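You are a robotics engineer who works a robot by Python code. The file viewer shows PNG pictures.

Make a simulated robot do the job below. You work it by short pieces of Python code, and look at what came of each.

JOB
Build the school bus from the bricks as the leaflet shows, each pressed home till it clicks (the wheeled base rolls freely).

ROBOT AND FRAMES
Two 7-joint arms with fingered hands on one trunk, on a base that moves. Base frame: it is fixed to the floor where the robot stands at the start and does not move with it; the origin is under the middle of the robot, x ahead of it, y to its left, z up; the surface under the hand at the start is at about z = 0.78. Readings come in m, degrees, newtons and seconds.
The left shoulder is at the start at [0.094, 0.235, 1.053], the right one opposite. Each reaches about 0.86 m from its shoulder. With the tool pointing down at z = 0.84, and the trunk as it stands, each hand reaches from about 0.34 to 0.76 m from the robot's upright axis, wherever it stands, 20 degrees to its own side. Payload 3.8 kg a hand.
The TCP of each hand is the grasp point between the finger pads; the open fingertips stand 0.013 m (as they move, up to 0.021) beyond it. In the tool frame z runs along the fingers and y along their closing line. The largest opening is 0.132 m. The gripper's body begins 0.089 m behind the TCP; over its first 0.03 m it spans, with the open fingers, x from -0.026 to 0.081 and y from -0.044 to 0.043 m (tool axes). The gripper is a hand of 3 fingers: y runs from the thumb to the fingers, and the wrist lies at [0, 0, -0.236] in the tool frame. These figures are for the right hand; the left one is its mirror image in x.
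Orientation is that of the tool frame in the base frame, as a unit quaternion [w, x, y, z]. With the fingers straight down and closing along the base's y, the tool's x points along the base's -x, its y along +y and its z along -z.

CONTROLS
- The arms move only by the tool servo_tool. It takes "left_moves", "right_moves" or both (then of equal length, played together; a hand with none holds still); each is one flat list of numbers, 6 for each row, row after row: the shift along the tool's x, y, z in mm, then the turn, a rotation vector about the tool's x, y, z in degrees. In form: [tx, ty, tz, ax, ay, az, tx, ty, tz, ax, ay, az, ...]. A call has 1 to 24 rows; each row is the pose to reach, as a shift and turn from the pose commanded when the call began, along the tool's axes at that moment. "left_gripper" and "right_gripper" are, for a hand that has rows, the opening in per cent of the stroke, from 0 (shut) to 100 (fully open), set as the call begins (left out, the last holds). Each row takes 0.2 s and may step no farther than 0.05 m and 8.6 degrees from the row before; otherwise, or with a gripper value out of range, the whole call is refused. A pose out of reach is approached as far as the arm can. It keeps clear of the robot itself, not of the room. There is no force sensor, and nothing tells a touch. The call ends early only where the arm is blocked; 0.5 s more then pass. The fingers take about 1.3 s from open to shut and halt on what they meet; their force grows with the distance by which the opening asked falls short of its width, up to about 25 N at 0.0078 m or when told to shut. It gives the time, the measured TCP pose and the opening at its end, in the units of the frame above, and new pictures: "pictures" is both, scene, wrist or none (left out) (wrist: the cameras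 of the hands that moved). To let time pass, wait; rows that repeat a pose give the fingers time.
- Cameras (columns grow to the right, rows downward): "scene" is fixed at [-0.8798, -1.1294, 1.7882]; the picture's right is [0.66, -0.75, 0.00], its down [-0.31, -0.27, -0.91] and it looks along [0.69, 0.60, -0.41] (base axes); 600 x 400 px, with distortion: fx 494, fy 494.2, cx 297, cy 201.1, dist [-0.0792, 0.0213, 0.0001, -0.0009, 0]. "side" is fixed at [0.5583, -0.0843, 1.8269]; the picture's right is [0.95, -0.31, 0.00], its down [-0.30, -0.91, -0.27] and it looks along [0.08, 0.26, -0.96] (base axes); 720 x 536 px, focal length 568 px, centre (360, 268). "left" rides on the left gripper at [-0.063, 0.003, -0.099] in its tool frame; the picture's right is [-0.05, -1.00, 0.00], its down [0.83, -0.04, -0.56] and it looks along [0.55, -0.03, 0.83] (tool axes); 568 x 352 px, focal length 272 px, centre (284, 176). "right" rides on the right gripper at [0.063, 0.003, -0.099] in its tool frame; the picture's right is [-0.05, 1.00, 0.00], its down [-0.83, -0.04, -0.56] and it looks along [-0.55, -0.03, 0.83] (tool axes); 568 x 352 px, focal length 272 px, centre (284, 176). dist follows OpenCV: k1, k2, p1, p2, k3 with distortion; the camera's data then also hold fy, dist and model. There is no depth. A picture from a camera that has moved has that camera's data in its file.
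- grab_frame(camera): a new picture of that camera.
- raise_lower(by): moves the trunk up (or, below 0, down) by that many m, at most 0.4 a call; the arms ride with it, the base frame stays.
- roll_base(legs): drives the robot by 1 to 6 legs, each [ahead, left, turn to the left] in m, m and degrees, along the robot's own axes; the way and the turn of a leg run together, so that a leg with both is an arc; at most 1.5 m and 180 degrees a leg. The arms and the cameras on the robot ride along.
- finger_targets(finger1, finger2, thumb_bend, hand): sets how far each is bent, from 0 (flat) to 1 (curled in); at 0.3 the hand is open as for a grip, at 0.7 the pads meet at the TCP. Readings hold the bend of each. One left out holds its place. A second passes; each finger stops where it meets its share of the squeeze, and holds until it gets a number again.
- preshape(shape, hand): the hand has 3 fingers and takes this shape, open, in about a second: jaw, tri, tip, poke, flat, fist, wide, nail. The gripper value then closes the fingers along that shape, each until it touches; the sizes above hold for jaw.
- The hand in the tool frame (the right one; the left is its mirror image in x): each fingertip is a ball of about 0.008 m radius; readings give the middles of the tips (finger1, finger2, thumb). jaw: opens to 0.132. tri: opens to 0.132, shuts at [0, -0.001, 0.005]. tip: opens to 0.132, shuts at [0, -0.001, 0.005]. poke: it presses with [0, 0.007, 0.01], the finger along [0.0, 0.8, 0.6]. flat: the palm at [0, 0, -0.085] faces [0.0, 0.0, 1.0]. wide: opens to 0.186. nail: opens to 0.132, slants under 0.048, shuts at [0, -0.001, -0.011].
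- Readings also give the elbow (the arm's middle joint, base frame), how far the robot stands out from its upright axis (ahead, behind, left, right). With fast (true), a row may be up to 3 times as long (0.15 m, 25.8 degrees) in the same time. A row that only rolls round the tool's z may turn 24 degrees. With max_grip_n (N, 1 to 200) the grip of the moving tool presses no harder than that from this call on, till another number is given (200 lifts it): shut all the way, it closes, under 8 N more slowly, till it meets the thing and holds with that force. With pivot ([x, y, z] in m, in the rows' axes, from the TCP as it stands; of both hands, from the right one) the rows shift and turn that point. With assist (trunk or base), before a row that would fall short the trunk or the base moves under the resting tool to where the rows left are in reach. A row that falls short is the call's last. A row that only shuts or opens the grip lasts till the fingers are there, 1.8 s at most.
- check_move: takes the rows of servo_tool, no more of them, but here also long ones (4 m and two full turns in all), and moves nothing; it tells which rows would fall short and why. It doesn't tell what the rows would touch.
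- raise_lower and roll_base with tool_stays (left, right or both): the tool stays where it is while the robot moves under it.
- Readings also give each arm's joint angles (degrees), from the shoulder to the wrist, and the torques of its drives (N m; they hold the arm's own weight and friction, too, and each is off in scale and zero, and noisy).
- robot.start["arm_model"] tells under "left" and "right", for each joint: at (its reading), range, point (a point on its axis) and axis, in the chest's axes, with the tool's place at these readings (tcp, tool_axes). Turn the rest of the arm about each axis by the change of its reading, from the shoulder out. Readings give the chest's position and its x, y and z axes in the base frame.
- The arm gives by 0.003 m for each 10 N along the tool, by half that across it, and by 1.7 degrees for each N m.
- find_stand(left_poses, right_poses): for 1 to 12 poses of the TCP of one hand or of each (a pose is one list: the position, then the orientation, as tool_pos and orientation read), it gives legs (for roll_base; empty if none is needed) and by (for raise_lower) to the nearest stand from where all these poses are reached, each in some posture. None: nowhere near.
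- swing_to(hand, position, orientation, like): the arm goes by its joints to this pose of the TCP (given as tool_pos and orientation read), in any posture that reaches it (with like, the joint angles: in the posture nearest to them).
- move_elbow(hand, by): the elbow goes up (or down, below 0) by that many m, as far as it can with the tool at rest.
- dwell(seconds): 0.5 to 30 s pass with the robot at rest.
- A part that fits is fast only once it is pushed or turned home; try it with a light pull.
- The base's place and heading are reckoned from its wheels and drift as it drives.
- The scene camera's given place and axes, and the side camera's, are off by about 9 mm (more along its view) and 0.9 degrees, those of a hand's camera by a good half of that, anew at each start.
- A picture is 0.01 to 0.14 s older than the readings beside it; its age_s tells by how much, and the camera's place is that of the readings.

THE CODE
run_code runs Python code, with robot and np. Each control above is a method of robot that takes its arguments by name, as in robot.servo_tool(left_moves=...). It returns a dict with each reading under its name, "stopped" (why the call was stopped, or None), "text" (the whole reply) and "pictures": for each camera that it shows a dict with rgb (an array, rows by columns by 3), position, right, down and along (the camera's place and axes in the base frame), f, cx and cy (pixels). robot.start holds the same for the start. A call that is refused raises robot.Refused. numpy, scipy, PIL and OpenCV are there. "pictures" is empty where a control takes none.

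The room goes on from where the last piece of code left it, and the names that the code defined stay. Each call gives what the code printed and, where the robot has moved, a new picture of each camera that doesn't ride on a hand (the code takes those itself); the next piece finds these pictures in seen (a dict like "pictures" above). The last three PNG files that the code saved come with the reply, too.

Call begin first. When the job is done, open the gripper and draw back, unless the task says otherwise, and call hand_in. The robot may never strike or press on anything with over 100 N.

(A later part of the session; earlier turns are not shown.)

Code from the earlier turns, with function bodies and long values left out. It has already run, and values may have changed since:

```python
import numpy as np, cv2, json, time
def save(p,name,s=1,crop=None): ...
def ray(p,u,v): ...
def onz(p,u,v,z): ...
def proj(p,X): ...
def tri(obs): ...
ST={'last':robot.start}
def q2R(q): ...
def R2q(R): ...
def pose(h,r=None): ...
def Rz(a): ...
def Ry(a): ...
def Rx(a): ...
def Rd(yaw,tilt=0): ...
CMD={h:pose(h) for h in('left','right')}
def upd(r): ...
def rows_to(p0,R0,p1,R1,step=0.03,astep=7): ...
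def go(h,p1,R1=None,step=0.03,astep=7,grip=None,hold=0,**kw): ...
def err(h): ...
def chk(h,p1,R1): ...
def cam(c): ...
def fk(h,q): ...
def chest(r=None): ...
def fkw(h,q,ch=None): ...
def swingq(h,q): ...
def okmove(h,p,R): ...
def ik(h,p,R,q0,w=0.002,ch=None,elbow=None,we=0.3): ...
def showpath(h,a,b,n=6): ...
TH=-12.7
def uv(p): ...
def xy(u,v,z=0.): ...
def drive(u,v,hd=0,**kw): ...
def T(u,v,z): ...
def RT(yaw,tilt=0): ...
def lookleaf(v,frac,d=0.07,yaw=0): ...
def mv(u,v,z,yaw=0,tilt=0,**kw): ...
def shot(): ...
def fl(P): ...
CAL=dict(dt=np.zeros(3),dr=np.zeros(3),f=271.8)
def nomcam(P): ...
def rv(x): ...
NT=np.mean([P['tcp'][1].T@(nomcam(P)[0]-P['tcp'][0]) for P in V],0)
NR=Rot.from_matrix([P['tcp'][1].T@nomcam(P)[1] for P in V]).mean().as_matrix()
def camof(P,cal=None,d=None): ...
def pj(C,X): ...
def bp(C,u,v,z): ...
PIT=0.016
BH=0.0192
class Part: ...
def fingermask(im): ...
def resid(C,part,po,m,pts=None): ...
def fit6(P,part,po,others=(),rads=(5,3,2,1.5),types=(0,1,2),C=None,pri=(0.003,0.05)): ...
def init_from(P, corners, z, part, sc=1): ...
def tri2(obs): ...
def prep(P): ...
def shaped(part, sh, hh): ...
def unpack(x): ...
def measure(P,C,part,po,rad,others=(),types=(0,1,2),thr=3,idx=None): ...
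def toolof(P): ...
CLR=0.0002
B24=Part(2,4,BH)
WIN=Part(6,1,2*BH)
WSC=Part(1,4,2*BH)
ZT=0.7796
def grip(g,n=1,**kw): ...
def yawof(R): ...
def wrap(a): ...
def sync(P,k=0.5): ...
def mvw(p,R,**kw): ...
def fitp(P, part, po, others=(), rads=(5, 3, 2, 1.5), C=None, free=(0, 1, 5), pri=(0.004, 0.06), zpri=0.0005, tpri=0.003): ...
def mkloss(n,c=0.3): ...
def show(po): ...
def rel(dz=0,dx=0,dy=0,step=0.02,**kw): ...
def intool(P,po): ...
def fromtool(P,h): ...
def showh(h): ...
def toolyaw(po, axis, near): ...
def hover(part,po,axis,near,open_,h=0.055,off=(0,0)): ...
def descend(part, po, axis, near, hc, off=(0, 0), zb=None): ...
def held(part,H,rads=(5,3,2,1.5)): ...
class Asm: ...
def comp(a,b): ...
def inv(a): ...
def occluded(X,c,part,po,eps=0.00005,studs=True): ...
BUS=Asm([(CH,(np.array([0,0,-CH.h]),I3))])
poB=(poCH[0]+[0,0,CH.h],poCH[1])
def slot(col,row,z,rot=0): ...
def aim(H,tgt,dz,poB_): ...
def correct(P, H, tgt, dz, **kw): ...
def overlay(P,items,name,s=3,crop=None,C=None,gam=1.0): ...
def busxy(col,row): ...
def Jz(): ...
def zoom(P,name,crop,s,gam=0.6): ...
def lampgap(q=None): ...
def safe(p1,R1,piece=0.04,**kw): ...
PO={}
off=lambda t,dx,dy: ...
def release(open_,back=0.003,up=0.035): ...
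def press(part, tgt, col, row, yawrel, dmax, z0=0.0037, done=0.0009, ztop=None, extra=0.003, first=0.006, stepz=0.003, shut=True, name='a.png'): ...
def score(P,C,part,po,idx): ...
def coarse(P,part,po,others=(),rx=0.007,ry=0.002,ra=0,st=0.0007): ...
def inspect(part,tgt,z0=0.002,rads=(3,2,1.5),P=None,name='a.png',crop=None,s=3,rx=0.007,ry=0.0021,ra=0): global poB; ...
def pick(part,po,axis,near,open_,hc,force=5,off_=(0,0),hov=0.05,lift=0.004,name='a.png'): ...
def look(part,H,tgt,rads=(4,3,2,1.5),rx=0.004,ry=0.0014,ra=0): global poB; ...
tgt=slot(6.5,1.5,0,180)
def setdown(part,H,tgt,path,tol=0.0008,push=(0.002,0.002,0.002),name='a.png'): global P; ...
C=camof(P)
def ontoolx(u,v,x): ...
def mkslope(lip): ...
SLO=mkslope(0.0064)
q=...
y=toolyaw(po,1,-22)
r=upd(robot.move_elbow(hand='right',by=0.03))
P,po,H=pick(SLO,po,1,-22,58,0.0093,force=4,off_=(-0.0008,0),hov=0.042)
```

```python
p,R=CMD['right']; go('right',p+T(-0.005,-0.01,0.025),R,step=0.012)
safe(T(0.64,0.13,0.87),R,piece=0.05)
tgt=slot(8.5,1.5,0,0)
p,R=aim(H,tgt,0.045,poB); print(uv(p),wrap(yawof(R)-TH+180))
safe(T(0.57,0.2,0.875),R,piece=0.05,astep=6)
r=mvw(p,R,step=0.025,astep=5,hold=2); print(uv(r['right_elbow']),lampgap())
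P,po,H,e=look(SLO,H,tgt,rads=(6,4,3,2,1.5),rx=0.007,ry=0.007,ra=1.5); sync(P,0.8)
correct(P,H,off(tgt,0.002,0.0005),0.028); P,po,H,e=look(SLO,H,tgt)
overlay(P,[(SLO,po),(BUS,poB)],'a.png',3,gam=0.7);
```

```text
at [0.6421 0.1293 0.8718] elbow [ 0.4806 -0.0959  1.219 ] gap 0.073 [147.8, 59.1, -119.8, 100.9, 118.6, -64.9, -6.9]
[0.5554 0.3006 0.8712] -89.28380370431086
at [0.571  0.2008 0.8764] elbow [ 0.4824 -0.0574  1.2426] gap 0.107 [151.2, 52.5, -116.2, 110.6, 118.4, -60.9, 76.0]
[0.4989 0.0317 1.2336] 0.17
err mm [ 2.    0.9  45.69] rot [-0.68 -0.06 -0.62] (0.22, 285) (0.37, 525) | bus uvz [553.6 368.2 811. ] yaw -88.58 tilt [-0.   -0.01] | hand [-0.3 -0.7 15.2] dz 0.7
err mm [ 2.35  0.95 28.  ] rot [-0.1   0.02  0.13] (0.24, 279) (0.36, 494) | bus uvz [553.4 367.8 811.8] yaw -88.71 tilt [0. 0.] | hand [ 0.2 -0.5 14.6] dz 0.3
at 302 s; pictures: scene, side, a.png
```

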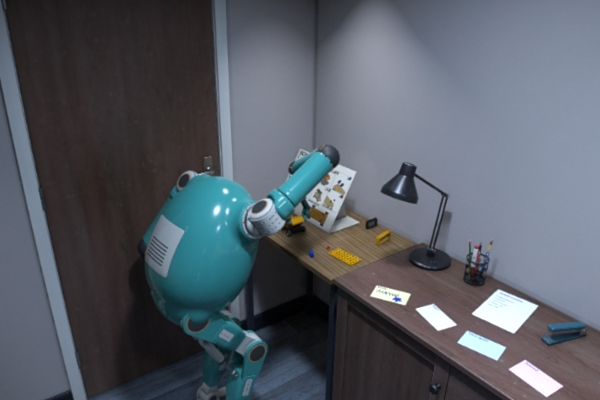

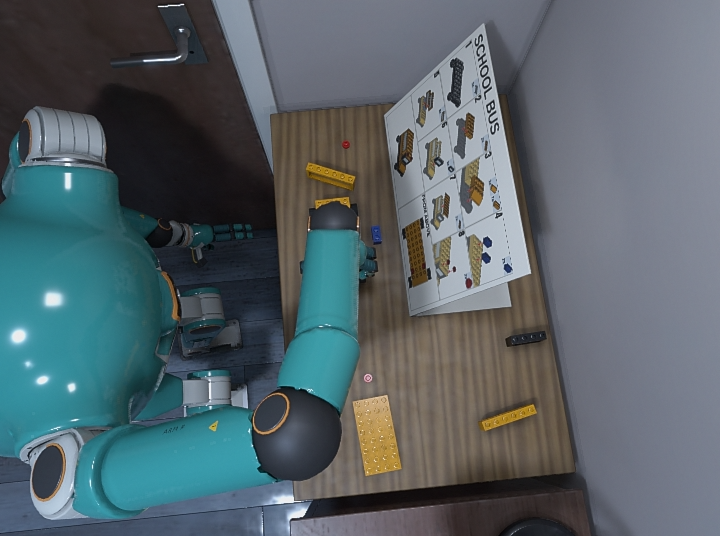

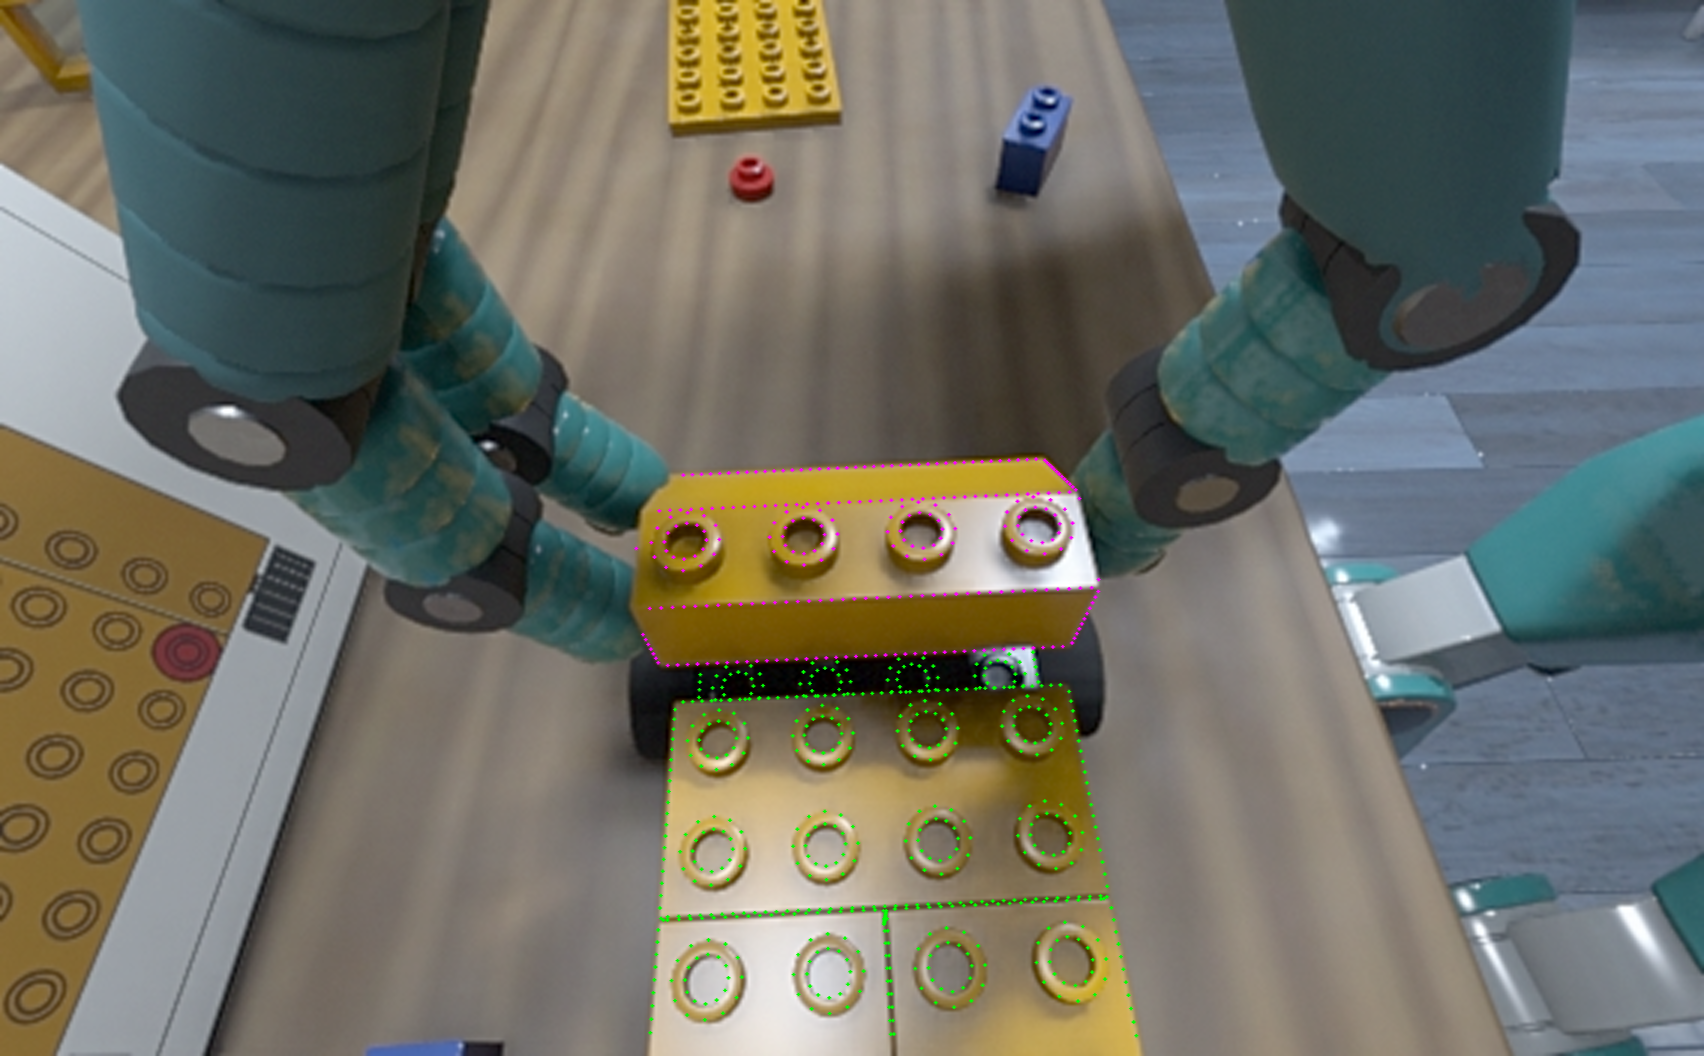

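```python
P,po,H,e=setdown(SLO,H,tgt,[(0.016,0.002,0.0005),(0.009,0.0012,0.0004),(0.006,0.0004,0.0002)])
```

```text
err mm [ 2.35  1.3  16.07] rot [ 0.07 -0.1   0.03] (0.23, 275) (0.34, 468) | bus uvz [553.5 368.3 811.5] yaw -88.59 tilt [-0.  0.] | hand [ 0.1 -0.5 14.8] dz 0.3
err mm [ 1.63 -0.32  8.54] rot [-0.15  0.06 -0.38] (0.19, 226) (0.38, 471) | bus uvz [553.5 368.4 811.5] yaw -88.64 tilt [-0.01 -0.  ] | hand [-0.4 -0.8 15.3] dz 0.3
err mm [ 0.42 -0.04  6.04] rot [-0.26 -0.04 -0.46] (0.19, 227) (0.35, 471) | bus uvz [554.  368.3 811.5] yaw -88.52 tilt [-0. -0.] | hand [-0.4 -0.8 15.4] dz 0.5
err mm [ 0.52 -0.19  4.2 ] rot [-0.13 -0.08 -0.33] (0.19, 226) (0.36, 474) | bus uvz [554.7 367.9 811.5] yaw -88.64 tilt [-0. -0.] | hand [-0.4 -0.8 15.4] dz 0.6
err mm [ 0.65 -0.19  3.31] rot [-0.33 -0.72 -0.24] (0.19, 228) (0.34, 476) | bus uvz [552.8 368.3 811.9] yaw -88.70 tilt [-0.    0.01] | hand [-0.6 -0.8 15. ] dz 1.7
err mm [ 0.75 -0.26  3.05] rot [-0.57 -0.96 -0.34] (0.19, 224) (0.31, 474) | bus uvz [552.5 368.7 811.8] yaw -88.59 tilt [-0.    0.01] | hand [-0.7 -0.9 14.2] dz 2.6
at 306 s; pictures: scene, side, a.png
```

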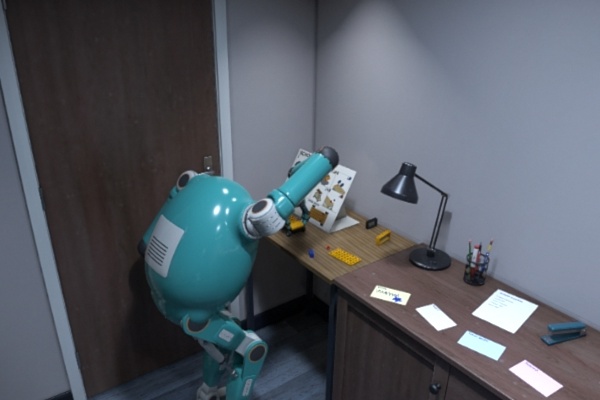

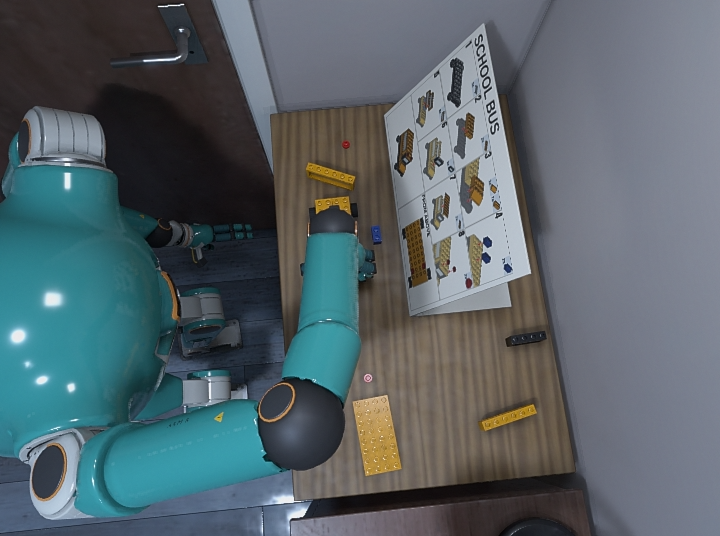

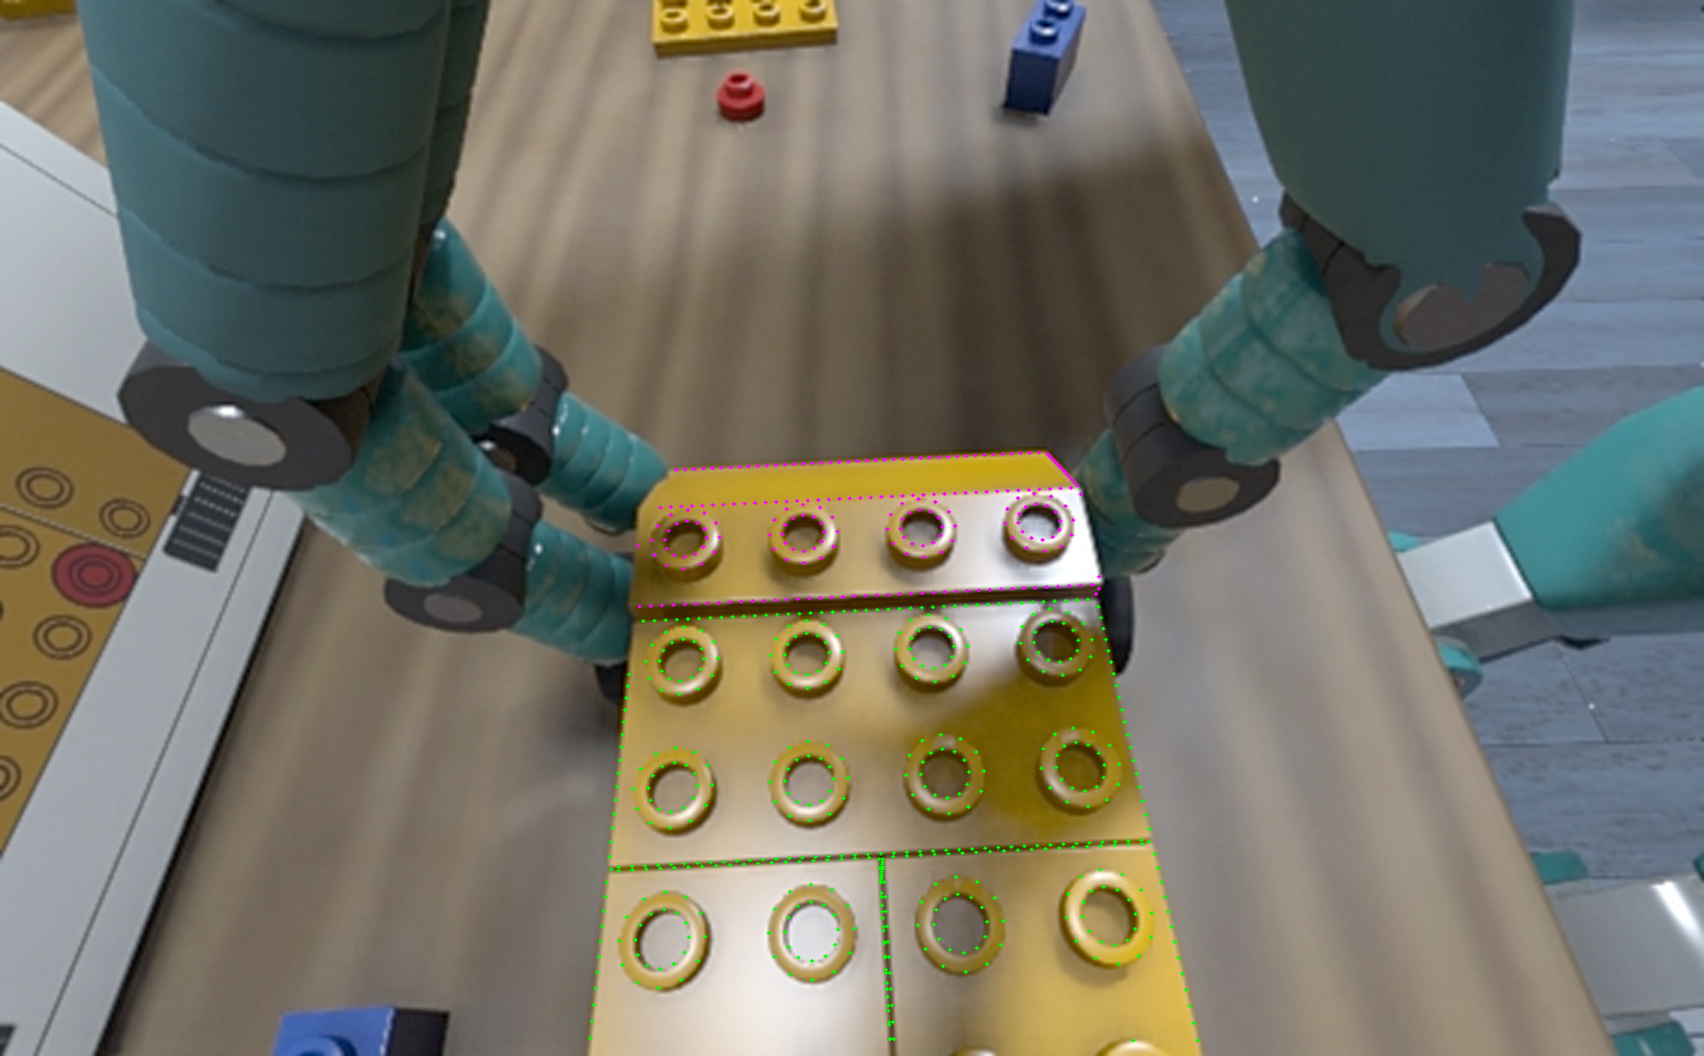

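```python
grip(0,1,max_grip_n=14); P,po,H,e=look(SLO,H,tgt)
for i in range(6):
    r=rel(-0.0025,hold=2); P,po,H,e=look(SLO,H,tgt,rads=(6,4,3,2,1.5)); print('    ',r['right_width'],r['right_fingertips'])
    d=toolof(P)[0][2]-CMD['right'][0][2]
    if e[0][2]<0.0005 or d>0.013 or H[0][2]<0.010: break
overlay(P,[(SLO,po),(BUS,poB)],'a.png',3,gam=0.7);
```

```text
err mm [ 0.77 -0.27  3.05] rot [-0.38 -1.   -0.37] (0.21, 226) (0.3, 461) | bus uvz [553.1 367.9 812.5] yaw -88.56 tilt [-0.    0.02] | hand [-0.7 -1.1 13.6] dz 2.7
err mm [ 0.71 -0.24  2.89] rot [-0.24 -0.86 -0.3 ] (0.19, 221) (0.32, 477) | bus uvz [553.2 369.7 811.5] yaw -88.61 tilt [-0.  0.] | hand [-0.6 -0.9 13. ] dz 3.4
     0.058 [[0.0119, 0.0364, 0.0057], [-0.0115, 0.0368, 0.0046], [0.0001, -0.0391, 0.0041]]
err mm [ 0.8  -0.28  2.55] rot [-0.26 -0.83 -0.39] (0.19, 226) (0.38, 477) | bus uvz [553.1 370.4 810.9] yaw -88.60 tilt [-0. -0.] | hand [-0.7 -0.9 12.8] dz 4.8
     0.058 [[0.0123, 0.0368, 0.0054], [-0.0115, 0.0368, 0.0046], [0.0001, -0.0391, 0.0041]]
err mm [ 0.64 -0.19  2.65] rot [-0.08 -0.68 -0.22] (0.18, 216) (0.32, 481) | bus uvz [553.1 370.7 811.5] yaw -88.59 tilt [-0.  0.] | hand [-0.5 -0.9 12.3] dz 7.4
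     0.058 [[0.0116, 0.0361, 0.0052], [-0.012, 0.0357, 0.0043], [0.0001, -0.0391, 0.0041]]
err mm [ 0.67 -0.19  2.36] rot [-0.04 -0.52 -0.25] (0.18, 222) (0.33, 470) | bus uvz [552.6 371.6 811. ] yaw -88.55 tilt [0. 0.] | hand [-0.5 -1.2 11.5] dz 8.5
     0.0581 [[0.0116, 0.0361, 0.0052], [-0.0121, 0.0353, 0.0043], [0.0001, -0.0391, 0.0041]]
err mm [ 0.69 -0.21  0.28] rot [ 0.23  0.59 -0.32] (0.19, 215) (0.33, 477) | bus uvz [553.3 370.  812.1] yaw -88.60 tilt [-0.    0.01] | hand [-0.5 -1.3 11.1] dz 9.6
     0.0581 [[0.0116, 0.0361, 0.0052], [-0.0121, 0.0353, 0.0043], [0.0001, -0.0391, 0.0041]]
at 310 s; pictures: scene, side, a.png
```

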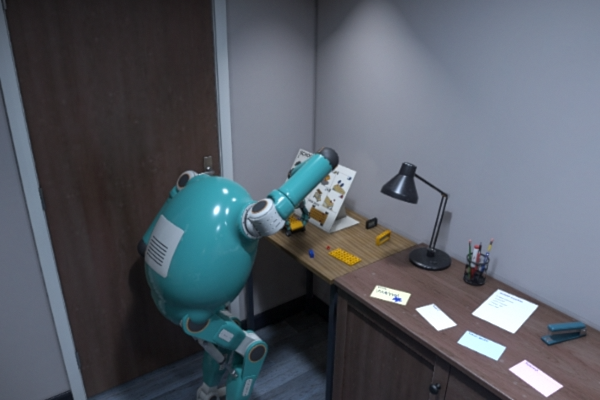

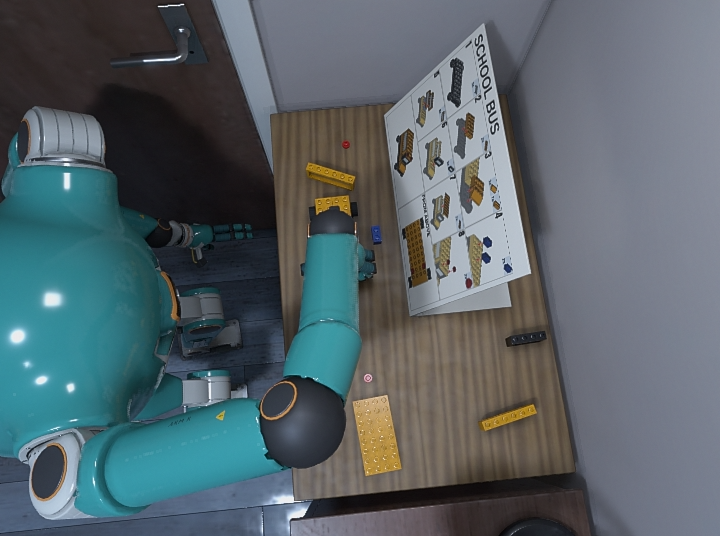

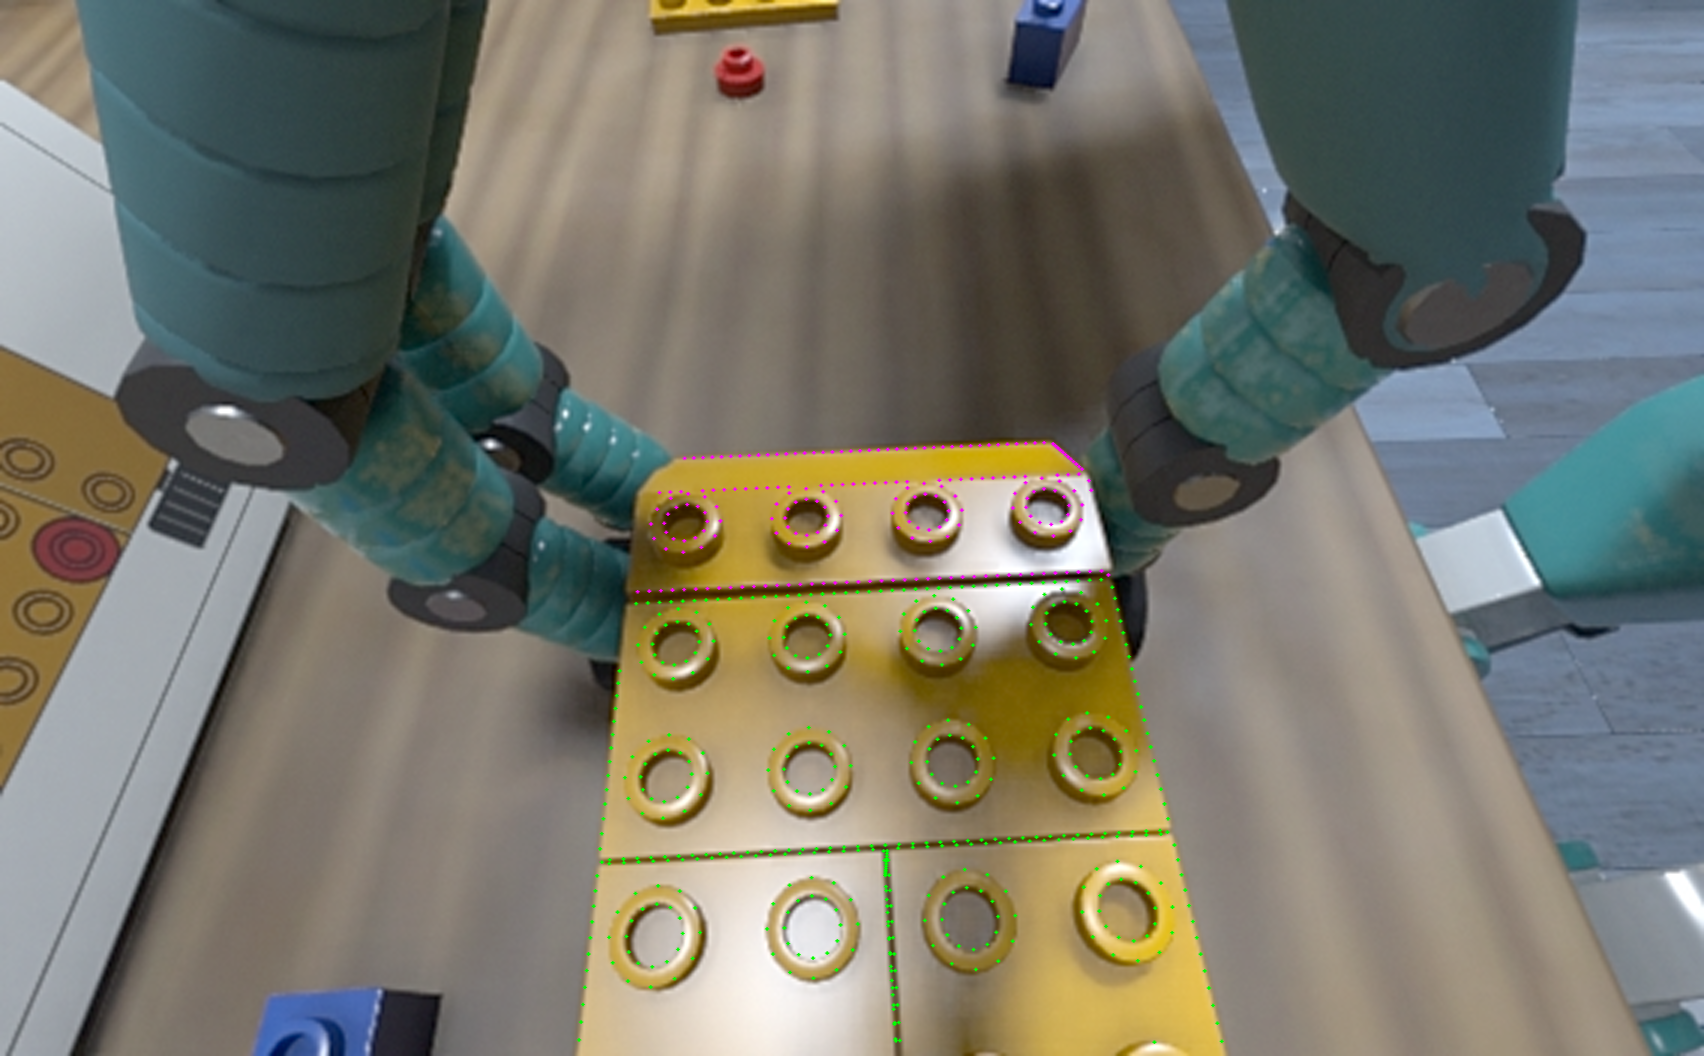

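```python
for i in range(2):
    r=rel(-0.002,hold=2); P,po,H,e=look(SLO,H,tgt); print('    ',r['right_width'],r['right_fingertips'])
zoom(P,'a.png',(170,130,400,290),6,0.8)
```

```text
err mm [ 0.47 -0.07  0.21] rot [ 0.09 -0.07 -0.13] (0.19, 169) (0.31, 470) | bus uvz [553.1 370.7 811.4] yaw -88.63 tilt [-0.  0.] | hand [-0.2 -1.2 10.1] dz 9.7
     0.0583 [[0.0116, 0.0361, 0.0052], [-0.0121, 0.0353, 0.0043], [0.0001, -0.0391, 0.0041]]
err mm [ 0.75 -0.19 -0.15] rot [-0.16 -0.06 -0.25] (0.19, 216) (0.34, 466) | bus uvz [553.1 370.8 811.4] yaw -88.58 tilt [-0.  0.] | hand [-0.6 -1.2 10.2] dz 11.6
     0.0583 [[0.0116, 0.0361, 0.0052], [-0.0121, 0.0353, 0.0043], [0.0001, -0.0391, 0.0041]]
at 312 s; pictures: scene, side, a.png
```

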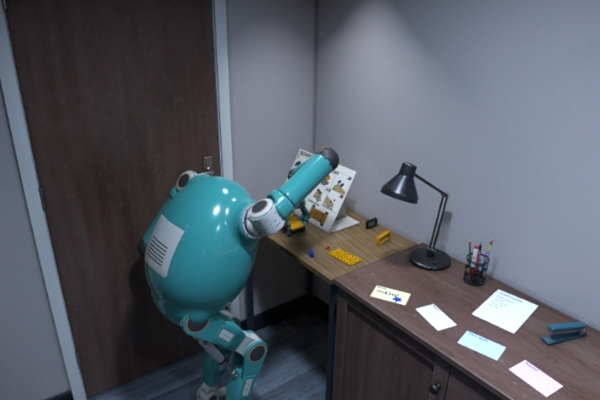

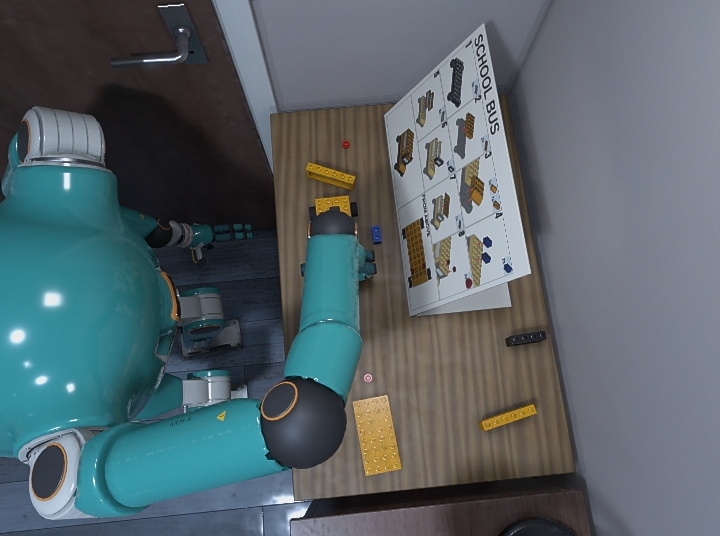

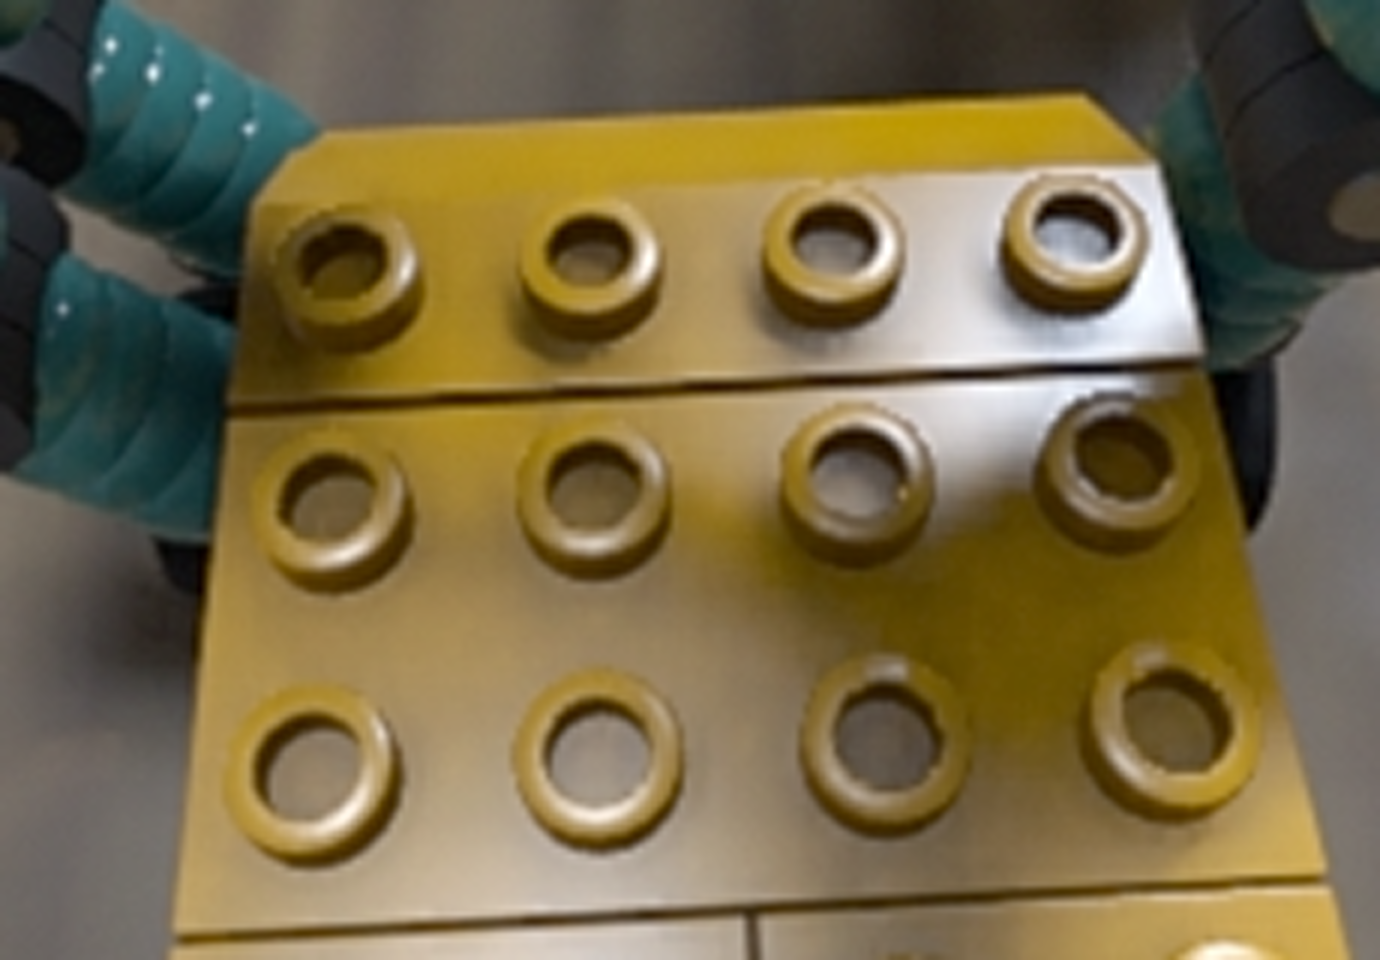

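```python
rel(0.011,step=0.004,hold=1); grip(60,2); rel(0.05,step=0.012); grip(100,1)
b=uv(poB[0])
mv(b[0]-0.01,b[1]-0.02,0.885,0,5)
r=mv(b[0]-0.012,b[1]-0.03,0.86,0,33,hold=2); print(uv(r['right_elbow']),lampgap(),r['right_joint angles'])
P,po,e=inspect(SLO,tgt,0.0002,name=None)
zoom(P,'a.png',(70,170,500,352),4)
```

```text
[0.4829 0.1045 1.2307] 0.236 [151.8, 23.6, -105.9, 114.9, 80.7, -70.0, 38.9]
seat mm [ 0.98  1.32 -0.29] rot [ 0.55 -0.19  0.13] (0.17, 264) (0.32, 1268) | bus uvz [553.5 368.9 811.7] yaw -88.65 tilt [ 0.06 -0.02] dz 1.3
at 321 s; pictures: scene, side, a.png
```

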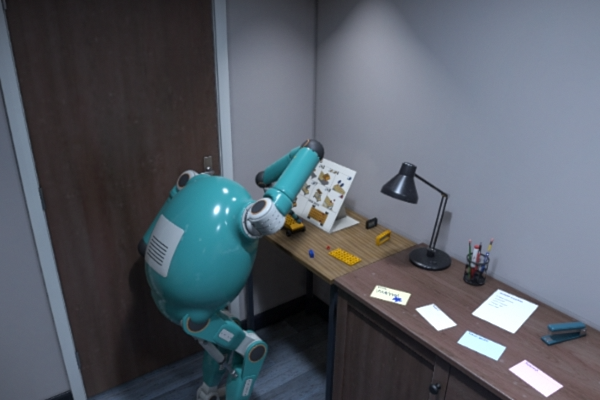

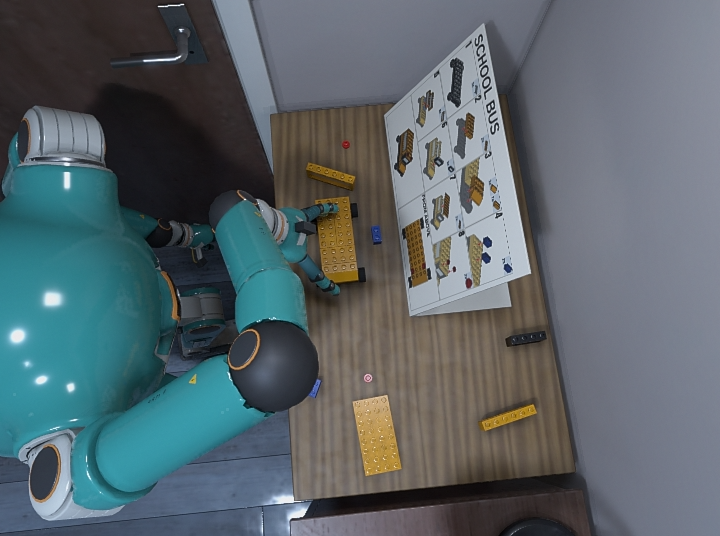

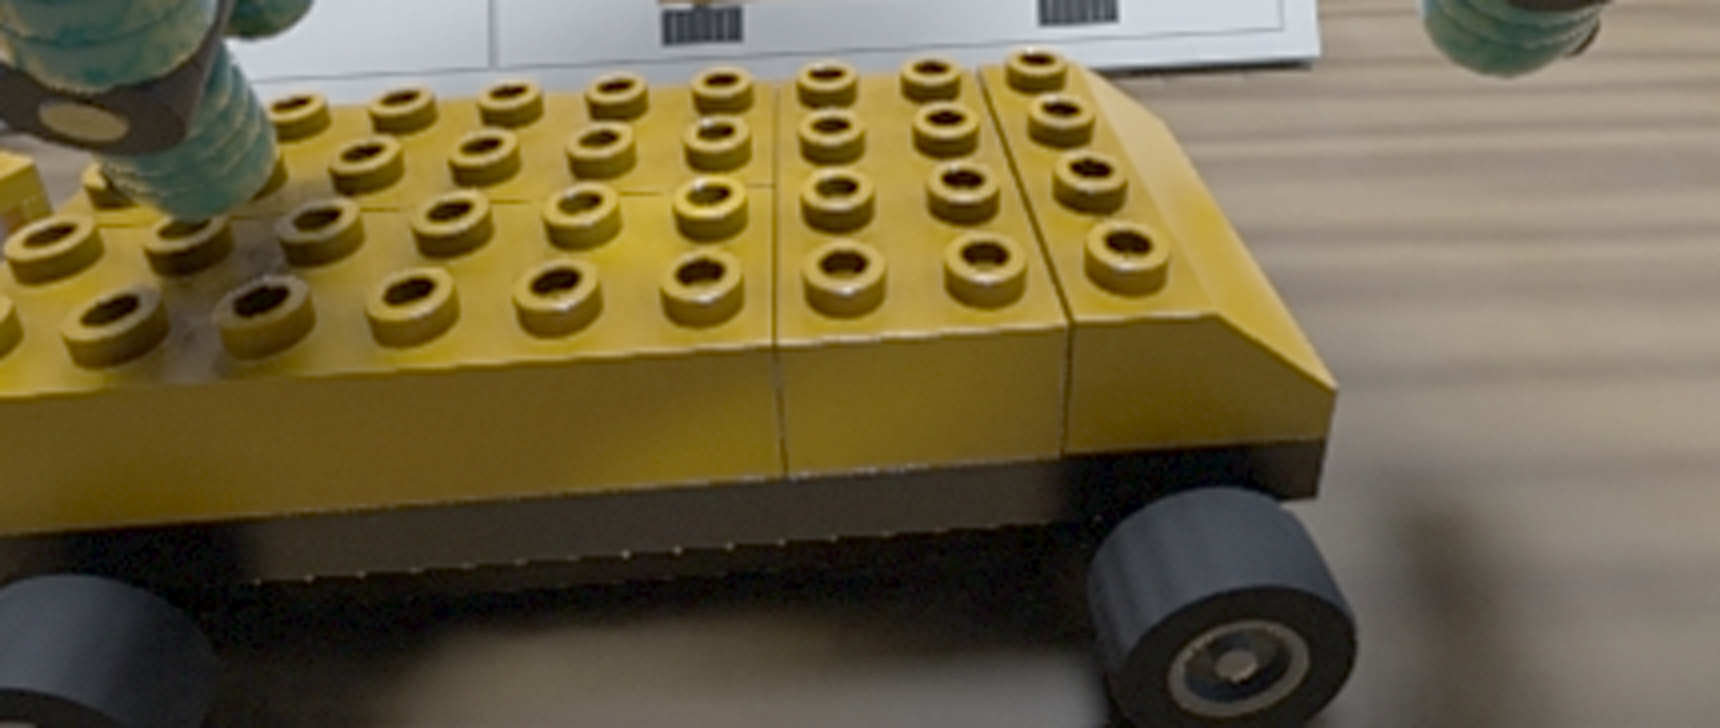

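```python
Pside=P
mv(b[0]-0.01,b[1]-0.04,0.89,0,0)
def fpress(col,row,ztop,yawrel,dlist,fi=1,cb=None):
    # press with one fingertip (index fi) of the shut hand on a stud whose top is ztop over the base's top
    R=Rd(yawof(poB[1])+yawrel); zc=0.8114+ztop+0.0127
    c=busxy(col,row)-(R@[0.012*(1-2*fi),0.003,0])[:2]
    mvw([c[0],c[1],max(CMD['right'][0][2],zc+0.018)],R,step=0.03)
    r=grip(0,2,max_grip_n=8); ft=np.array(r['right_fingertips']); print(ft.ravel())
    t=np.array([0.012*(1-2*fi),ft[fi,1],0])
    c=busxy(col,row)-(R@t)[:2]; mvw([c[0],c[1],zc+0.006],R,step=0.015,hold=2)
    P=shot(); sync(P,0.7); findbus(P)
    c=busxy(col,row)-(R@t)[:2]; mvw([c[0],c[1],zc+0.001],R,hold=2); done=-0.001
    for d in dlist:
        r=rel(-(d-done),step=0.002,hold=2); done=d; P=shot(); findbus(P,quiet=True)
        tp=toolof(P)[0]; print('cmd %.1f tcp %.1f give %.1f'%(d*1000,(tp[2]-zc)*1000,(tp[2]-CMD['right'][0][2])*1000),np.array(r['right_fingertips']).ravel(),'bus',uv(poB[0])[:2]*1000)
        if cb and cb(P): break
    Pp=P; rel(done+0.003,step=0.004); rel(0.02,hold=1); return Pp
def findbus(P,rx=0.007,ry=0.0021,ra=0,quiet=False,others=()):
    global poB
    b0=(np.r_[poB[0][:2],0.8114],Rz(yawof(poB[1]))); b0=coarse(P,BUS,b0,others,rx,ry,ra)
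    poB,q=fitp(P,BUS,b0,others=others,rads=(3,2,1.5),zpri=0.0004,tpri=0.001)
    if not quiet: print('bus',show(poB),q)
BUS.add(SLO,tgt)
Pp=fpress(8,1,BH+0.0045,180,(0.003,0.006,0.009,0.012,0.014))
overlay(Pp,[(BUS,poB)],'a.png',3,gam=0.7);
```

```text
[ 0.0117  0.0012  0.0055 -0.0122  0.0013  0.0043  0.0003 -0.0053  0.0031]
bus uvz [553.3 368.8 812.2] yaw -88.47 tilt [-0.01  0.04] (0.26, 1112)
cmd 3.0 tcp 0.9 give 3.9 [ 0.0117  0.0012  0.0055 -0.0122  0.001   0.004   0.0003 -0.0053  0.0031] bus [553.5629 369.6783]
cmd 6.0 tcp -0.8 give 5.2 [ 0.0117  0.0012  0.0055 -0.0121  0.0006  0.0029  0.0003 -0.0053  0.0031] bus [552.9148 370.2103]
cmd 9.0 tcp -0.7 give 8.3 [ 0.0117  0.0012  0.0055 -0.012   0.0005  0.0021  0.0003 -0.0053  0.0031] bus [552.6117 370.0185]
cmd 12.0 tcp -2.4 give 9.6 [ 0.0117  0.0012  0.0055 -0.012   0.0005  0.0021  0.0003 -0.0053  0.0031] bus [553.6742 370.9876]
cmd 14.0 tcp -2.6 give 11.4 [ 0.0117  0.0012  0.0055 -0.0121 -0.0006  0.0008  0.0003 -0.0053  0.0031] bus [552.7887 371.3002]
at 347 s; pictures: scene, side, a.png
```

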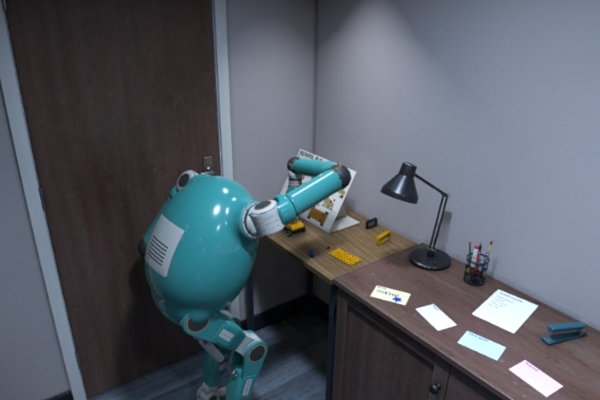

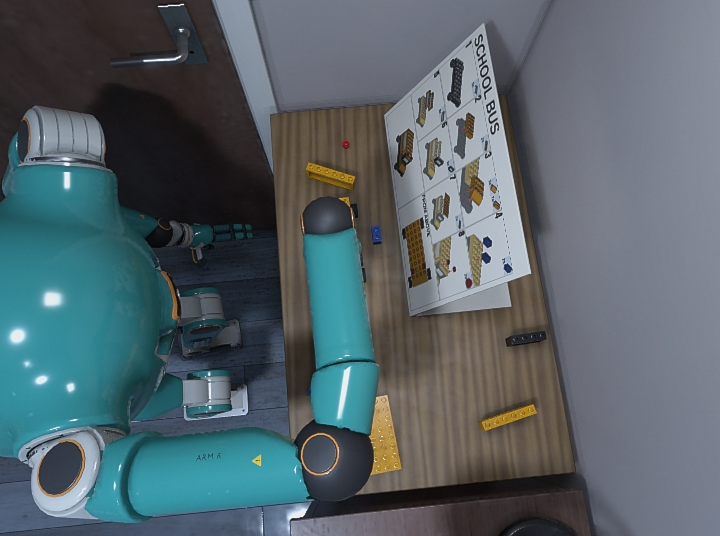

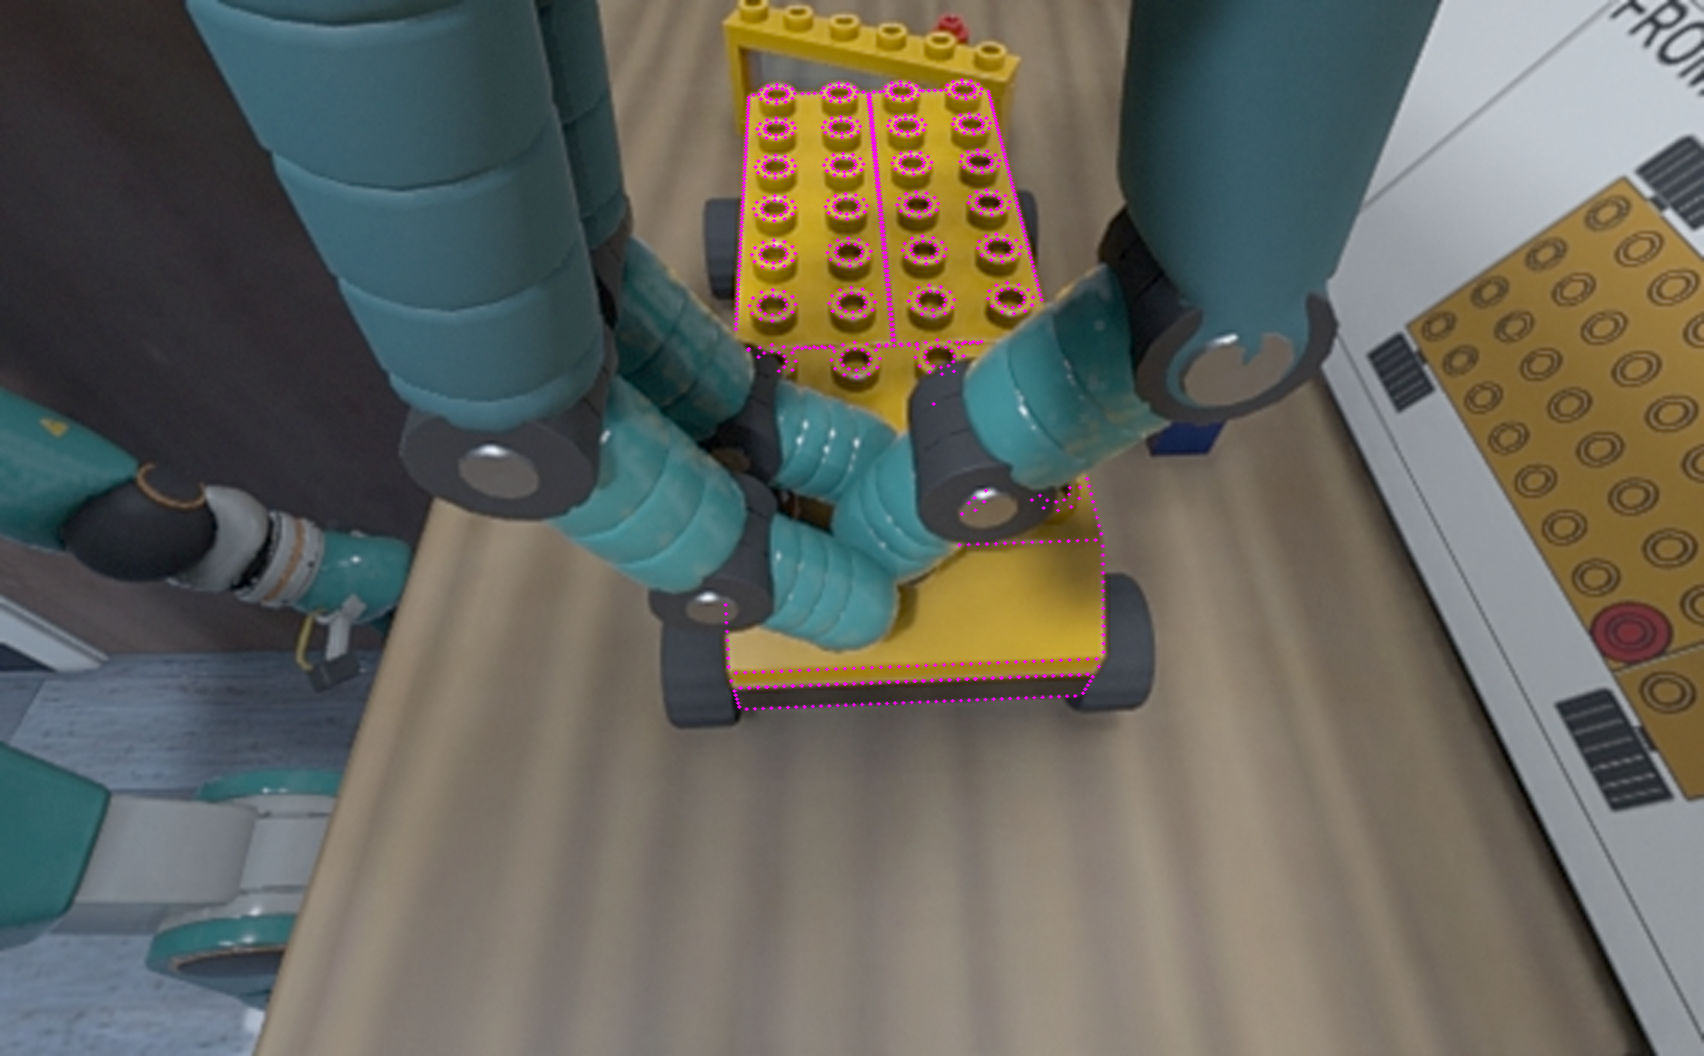

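```python
rel(0.015); grip(100,1)
def sideview(dv=-0.03,z=0.86,tilt=33,du=-0.012):
    b=uv(poB[0]); mv(b[0]+du,b[1]+dv,max(z+0.025,CMD['right'][0][2]),0,5)
    r=mv(b[0]+du,b[1]+dv,z,0,tilt,hold=2); P=shot(); findbus(P); return P
P=sideview()
A=[cv2.resize((255*(Q['im'][225:305,290:420]/255.)**0.6).astype(np.uint8),None,fx=9,fy=9,interpolation=cv2.INTER_CUBIC) for Q in(Pside,P)]
save(np.vstack(A),'a.png')
```

```text
bus uvz [553.5 367.9 811.4] yaw -88.65 tilt [0.03 0.04] (0.34, 1600)
at 356 s; pictures: scene, side, a.png
```

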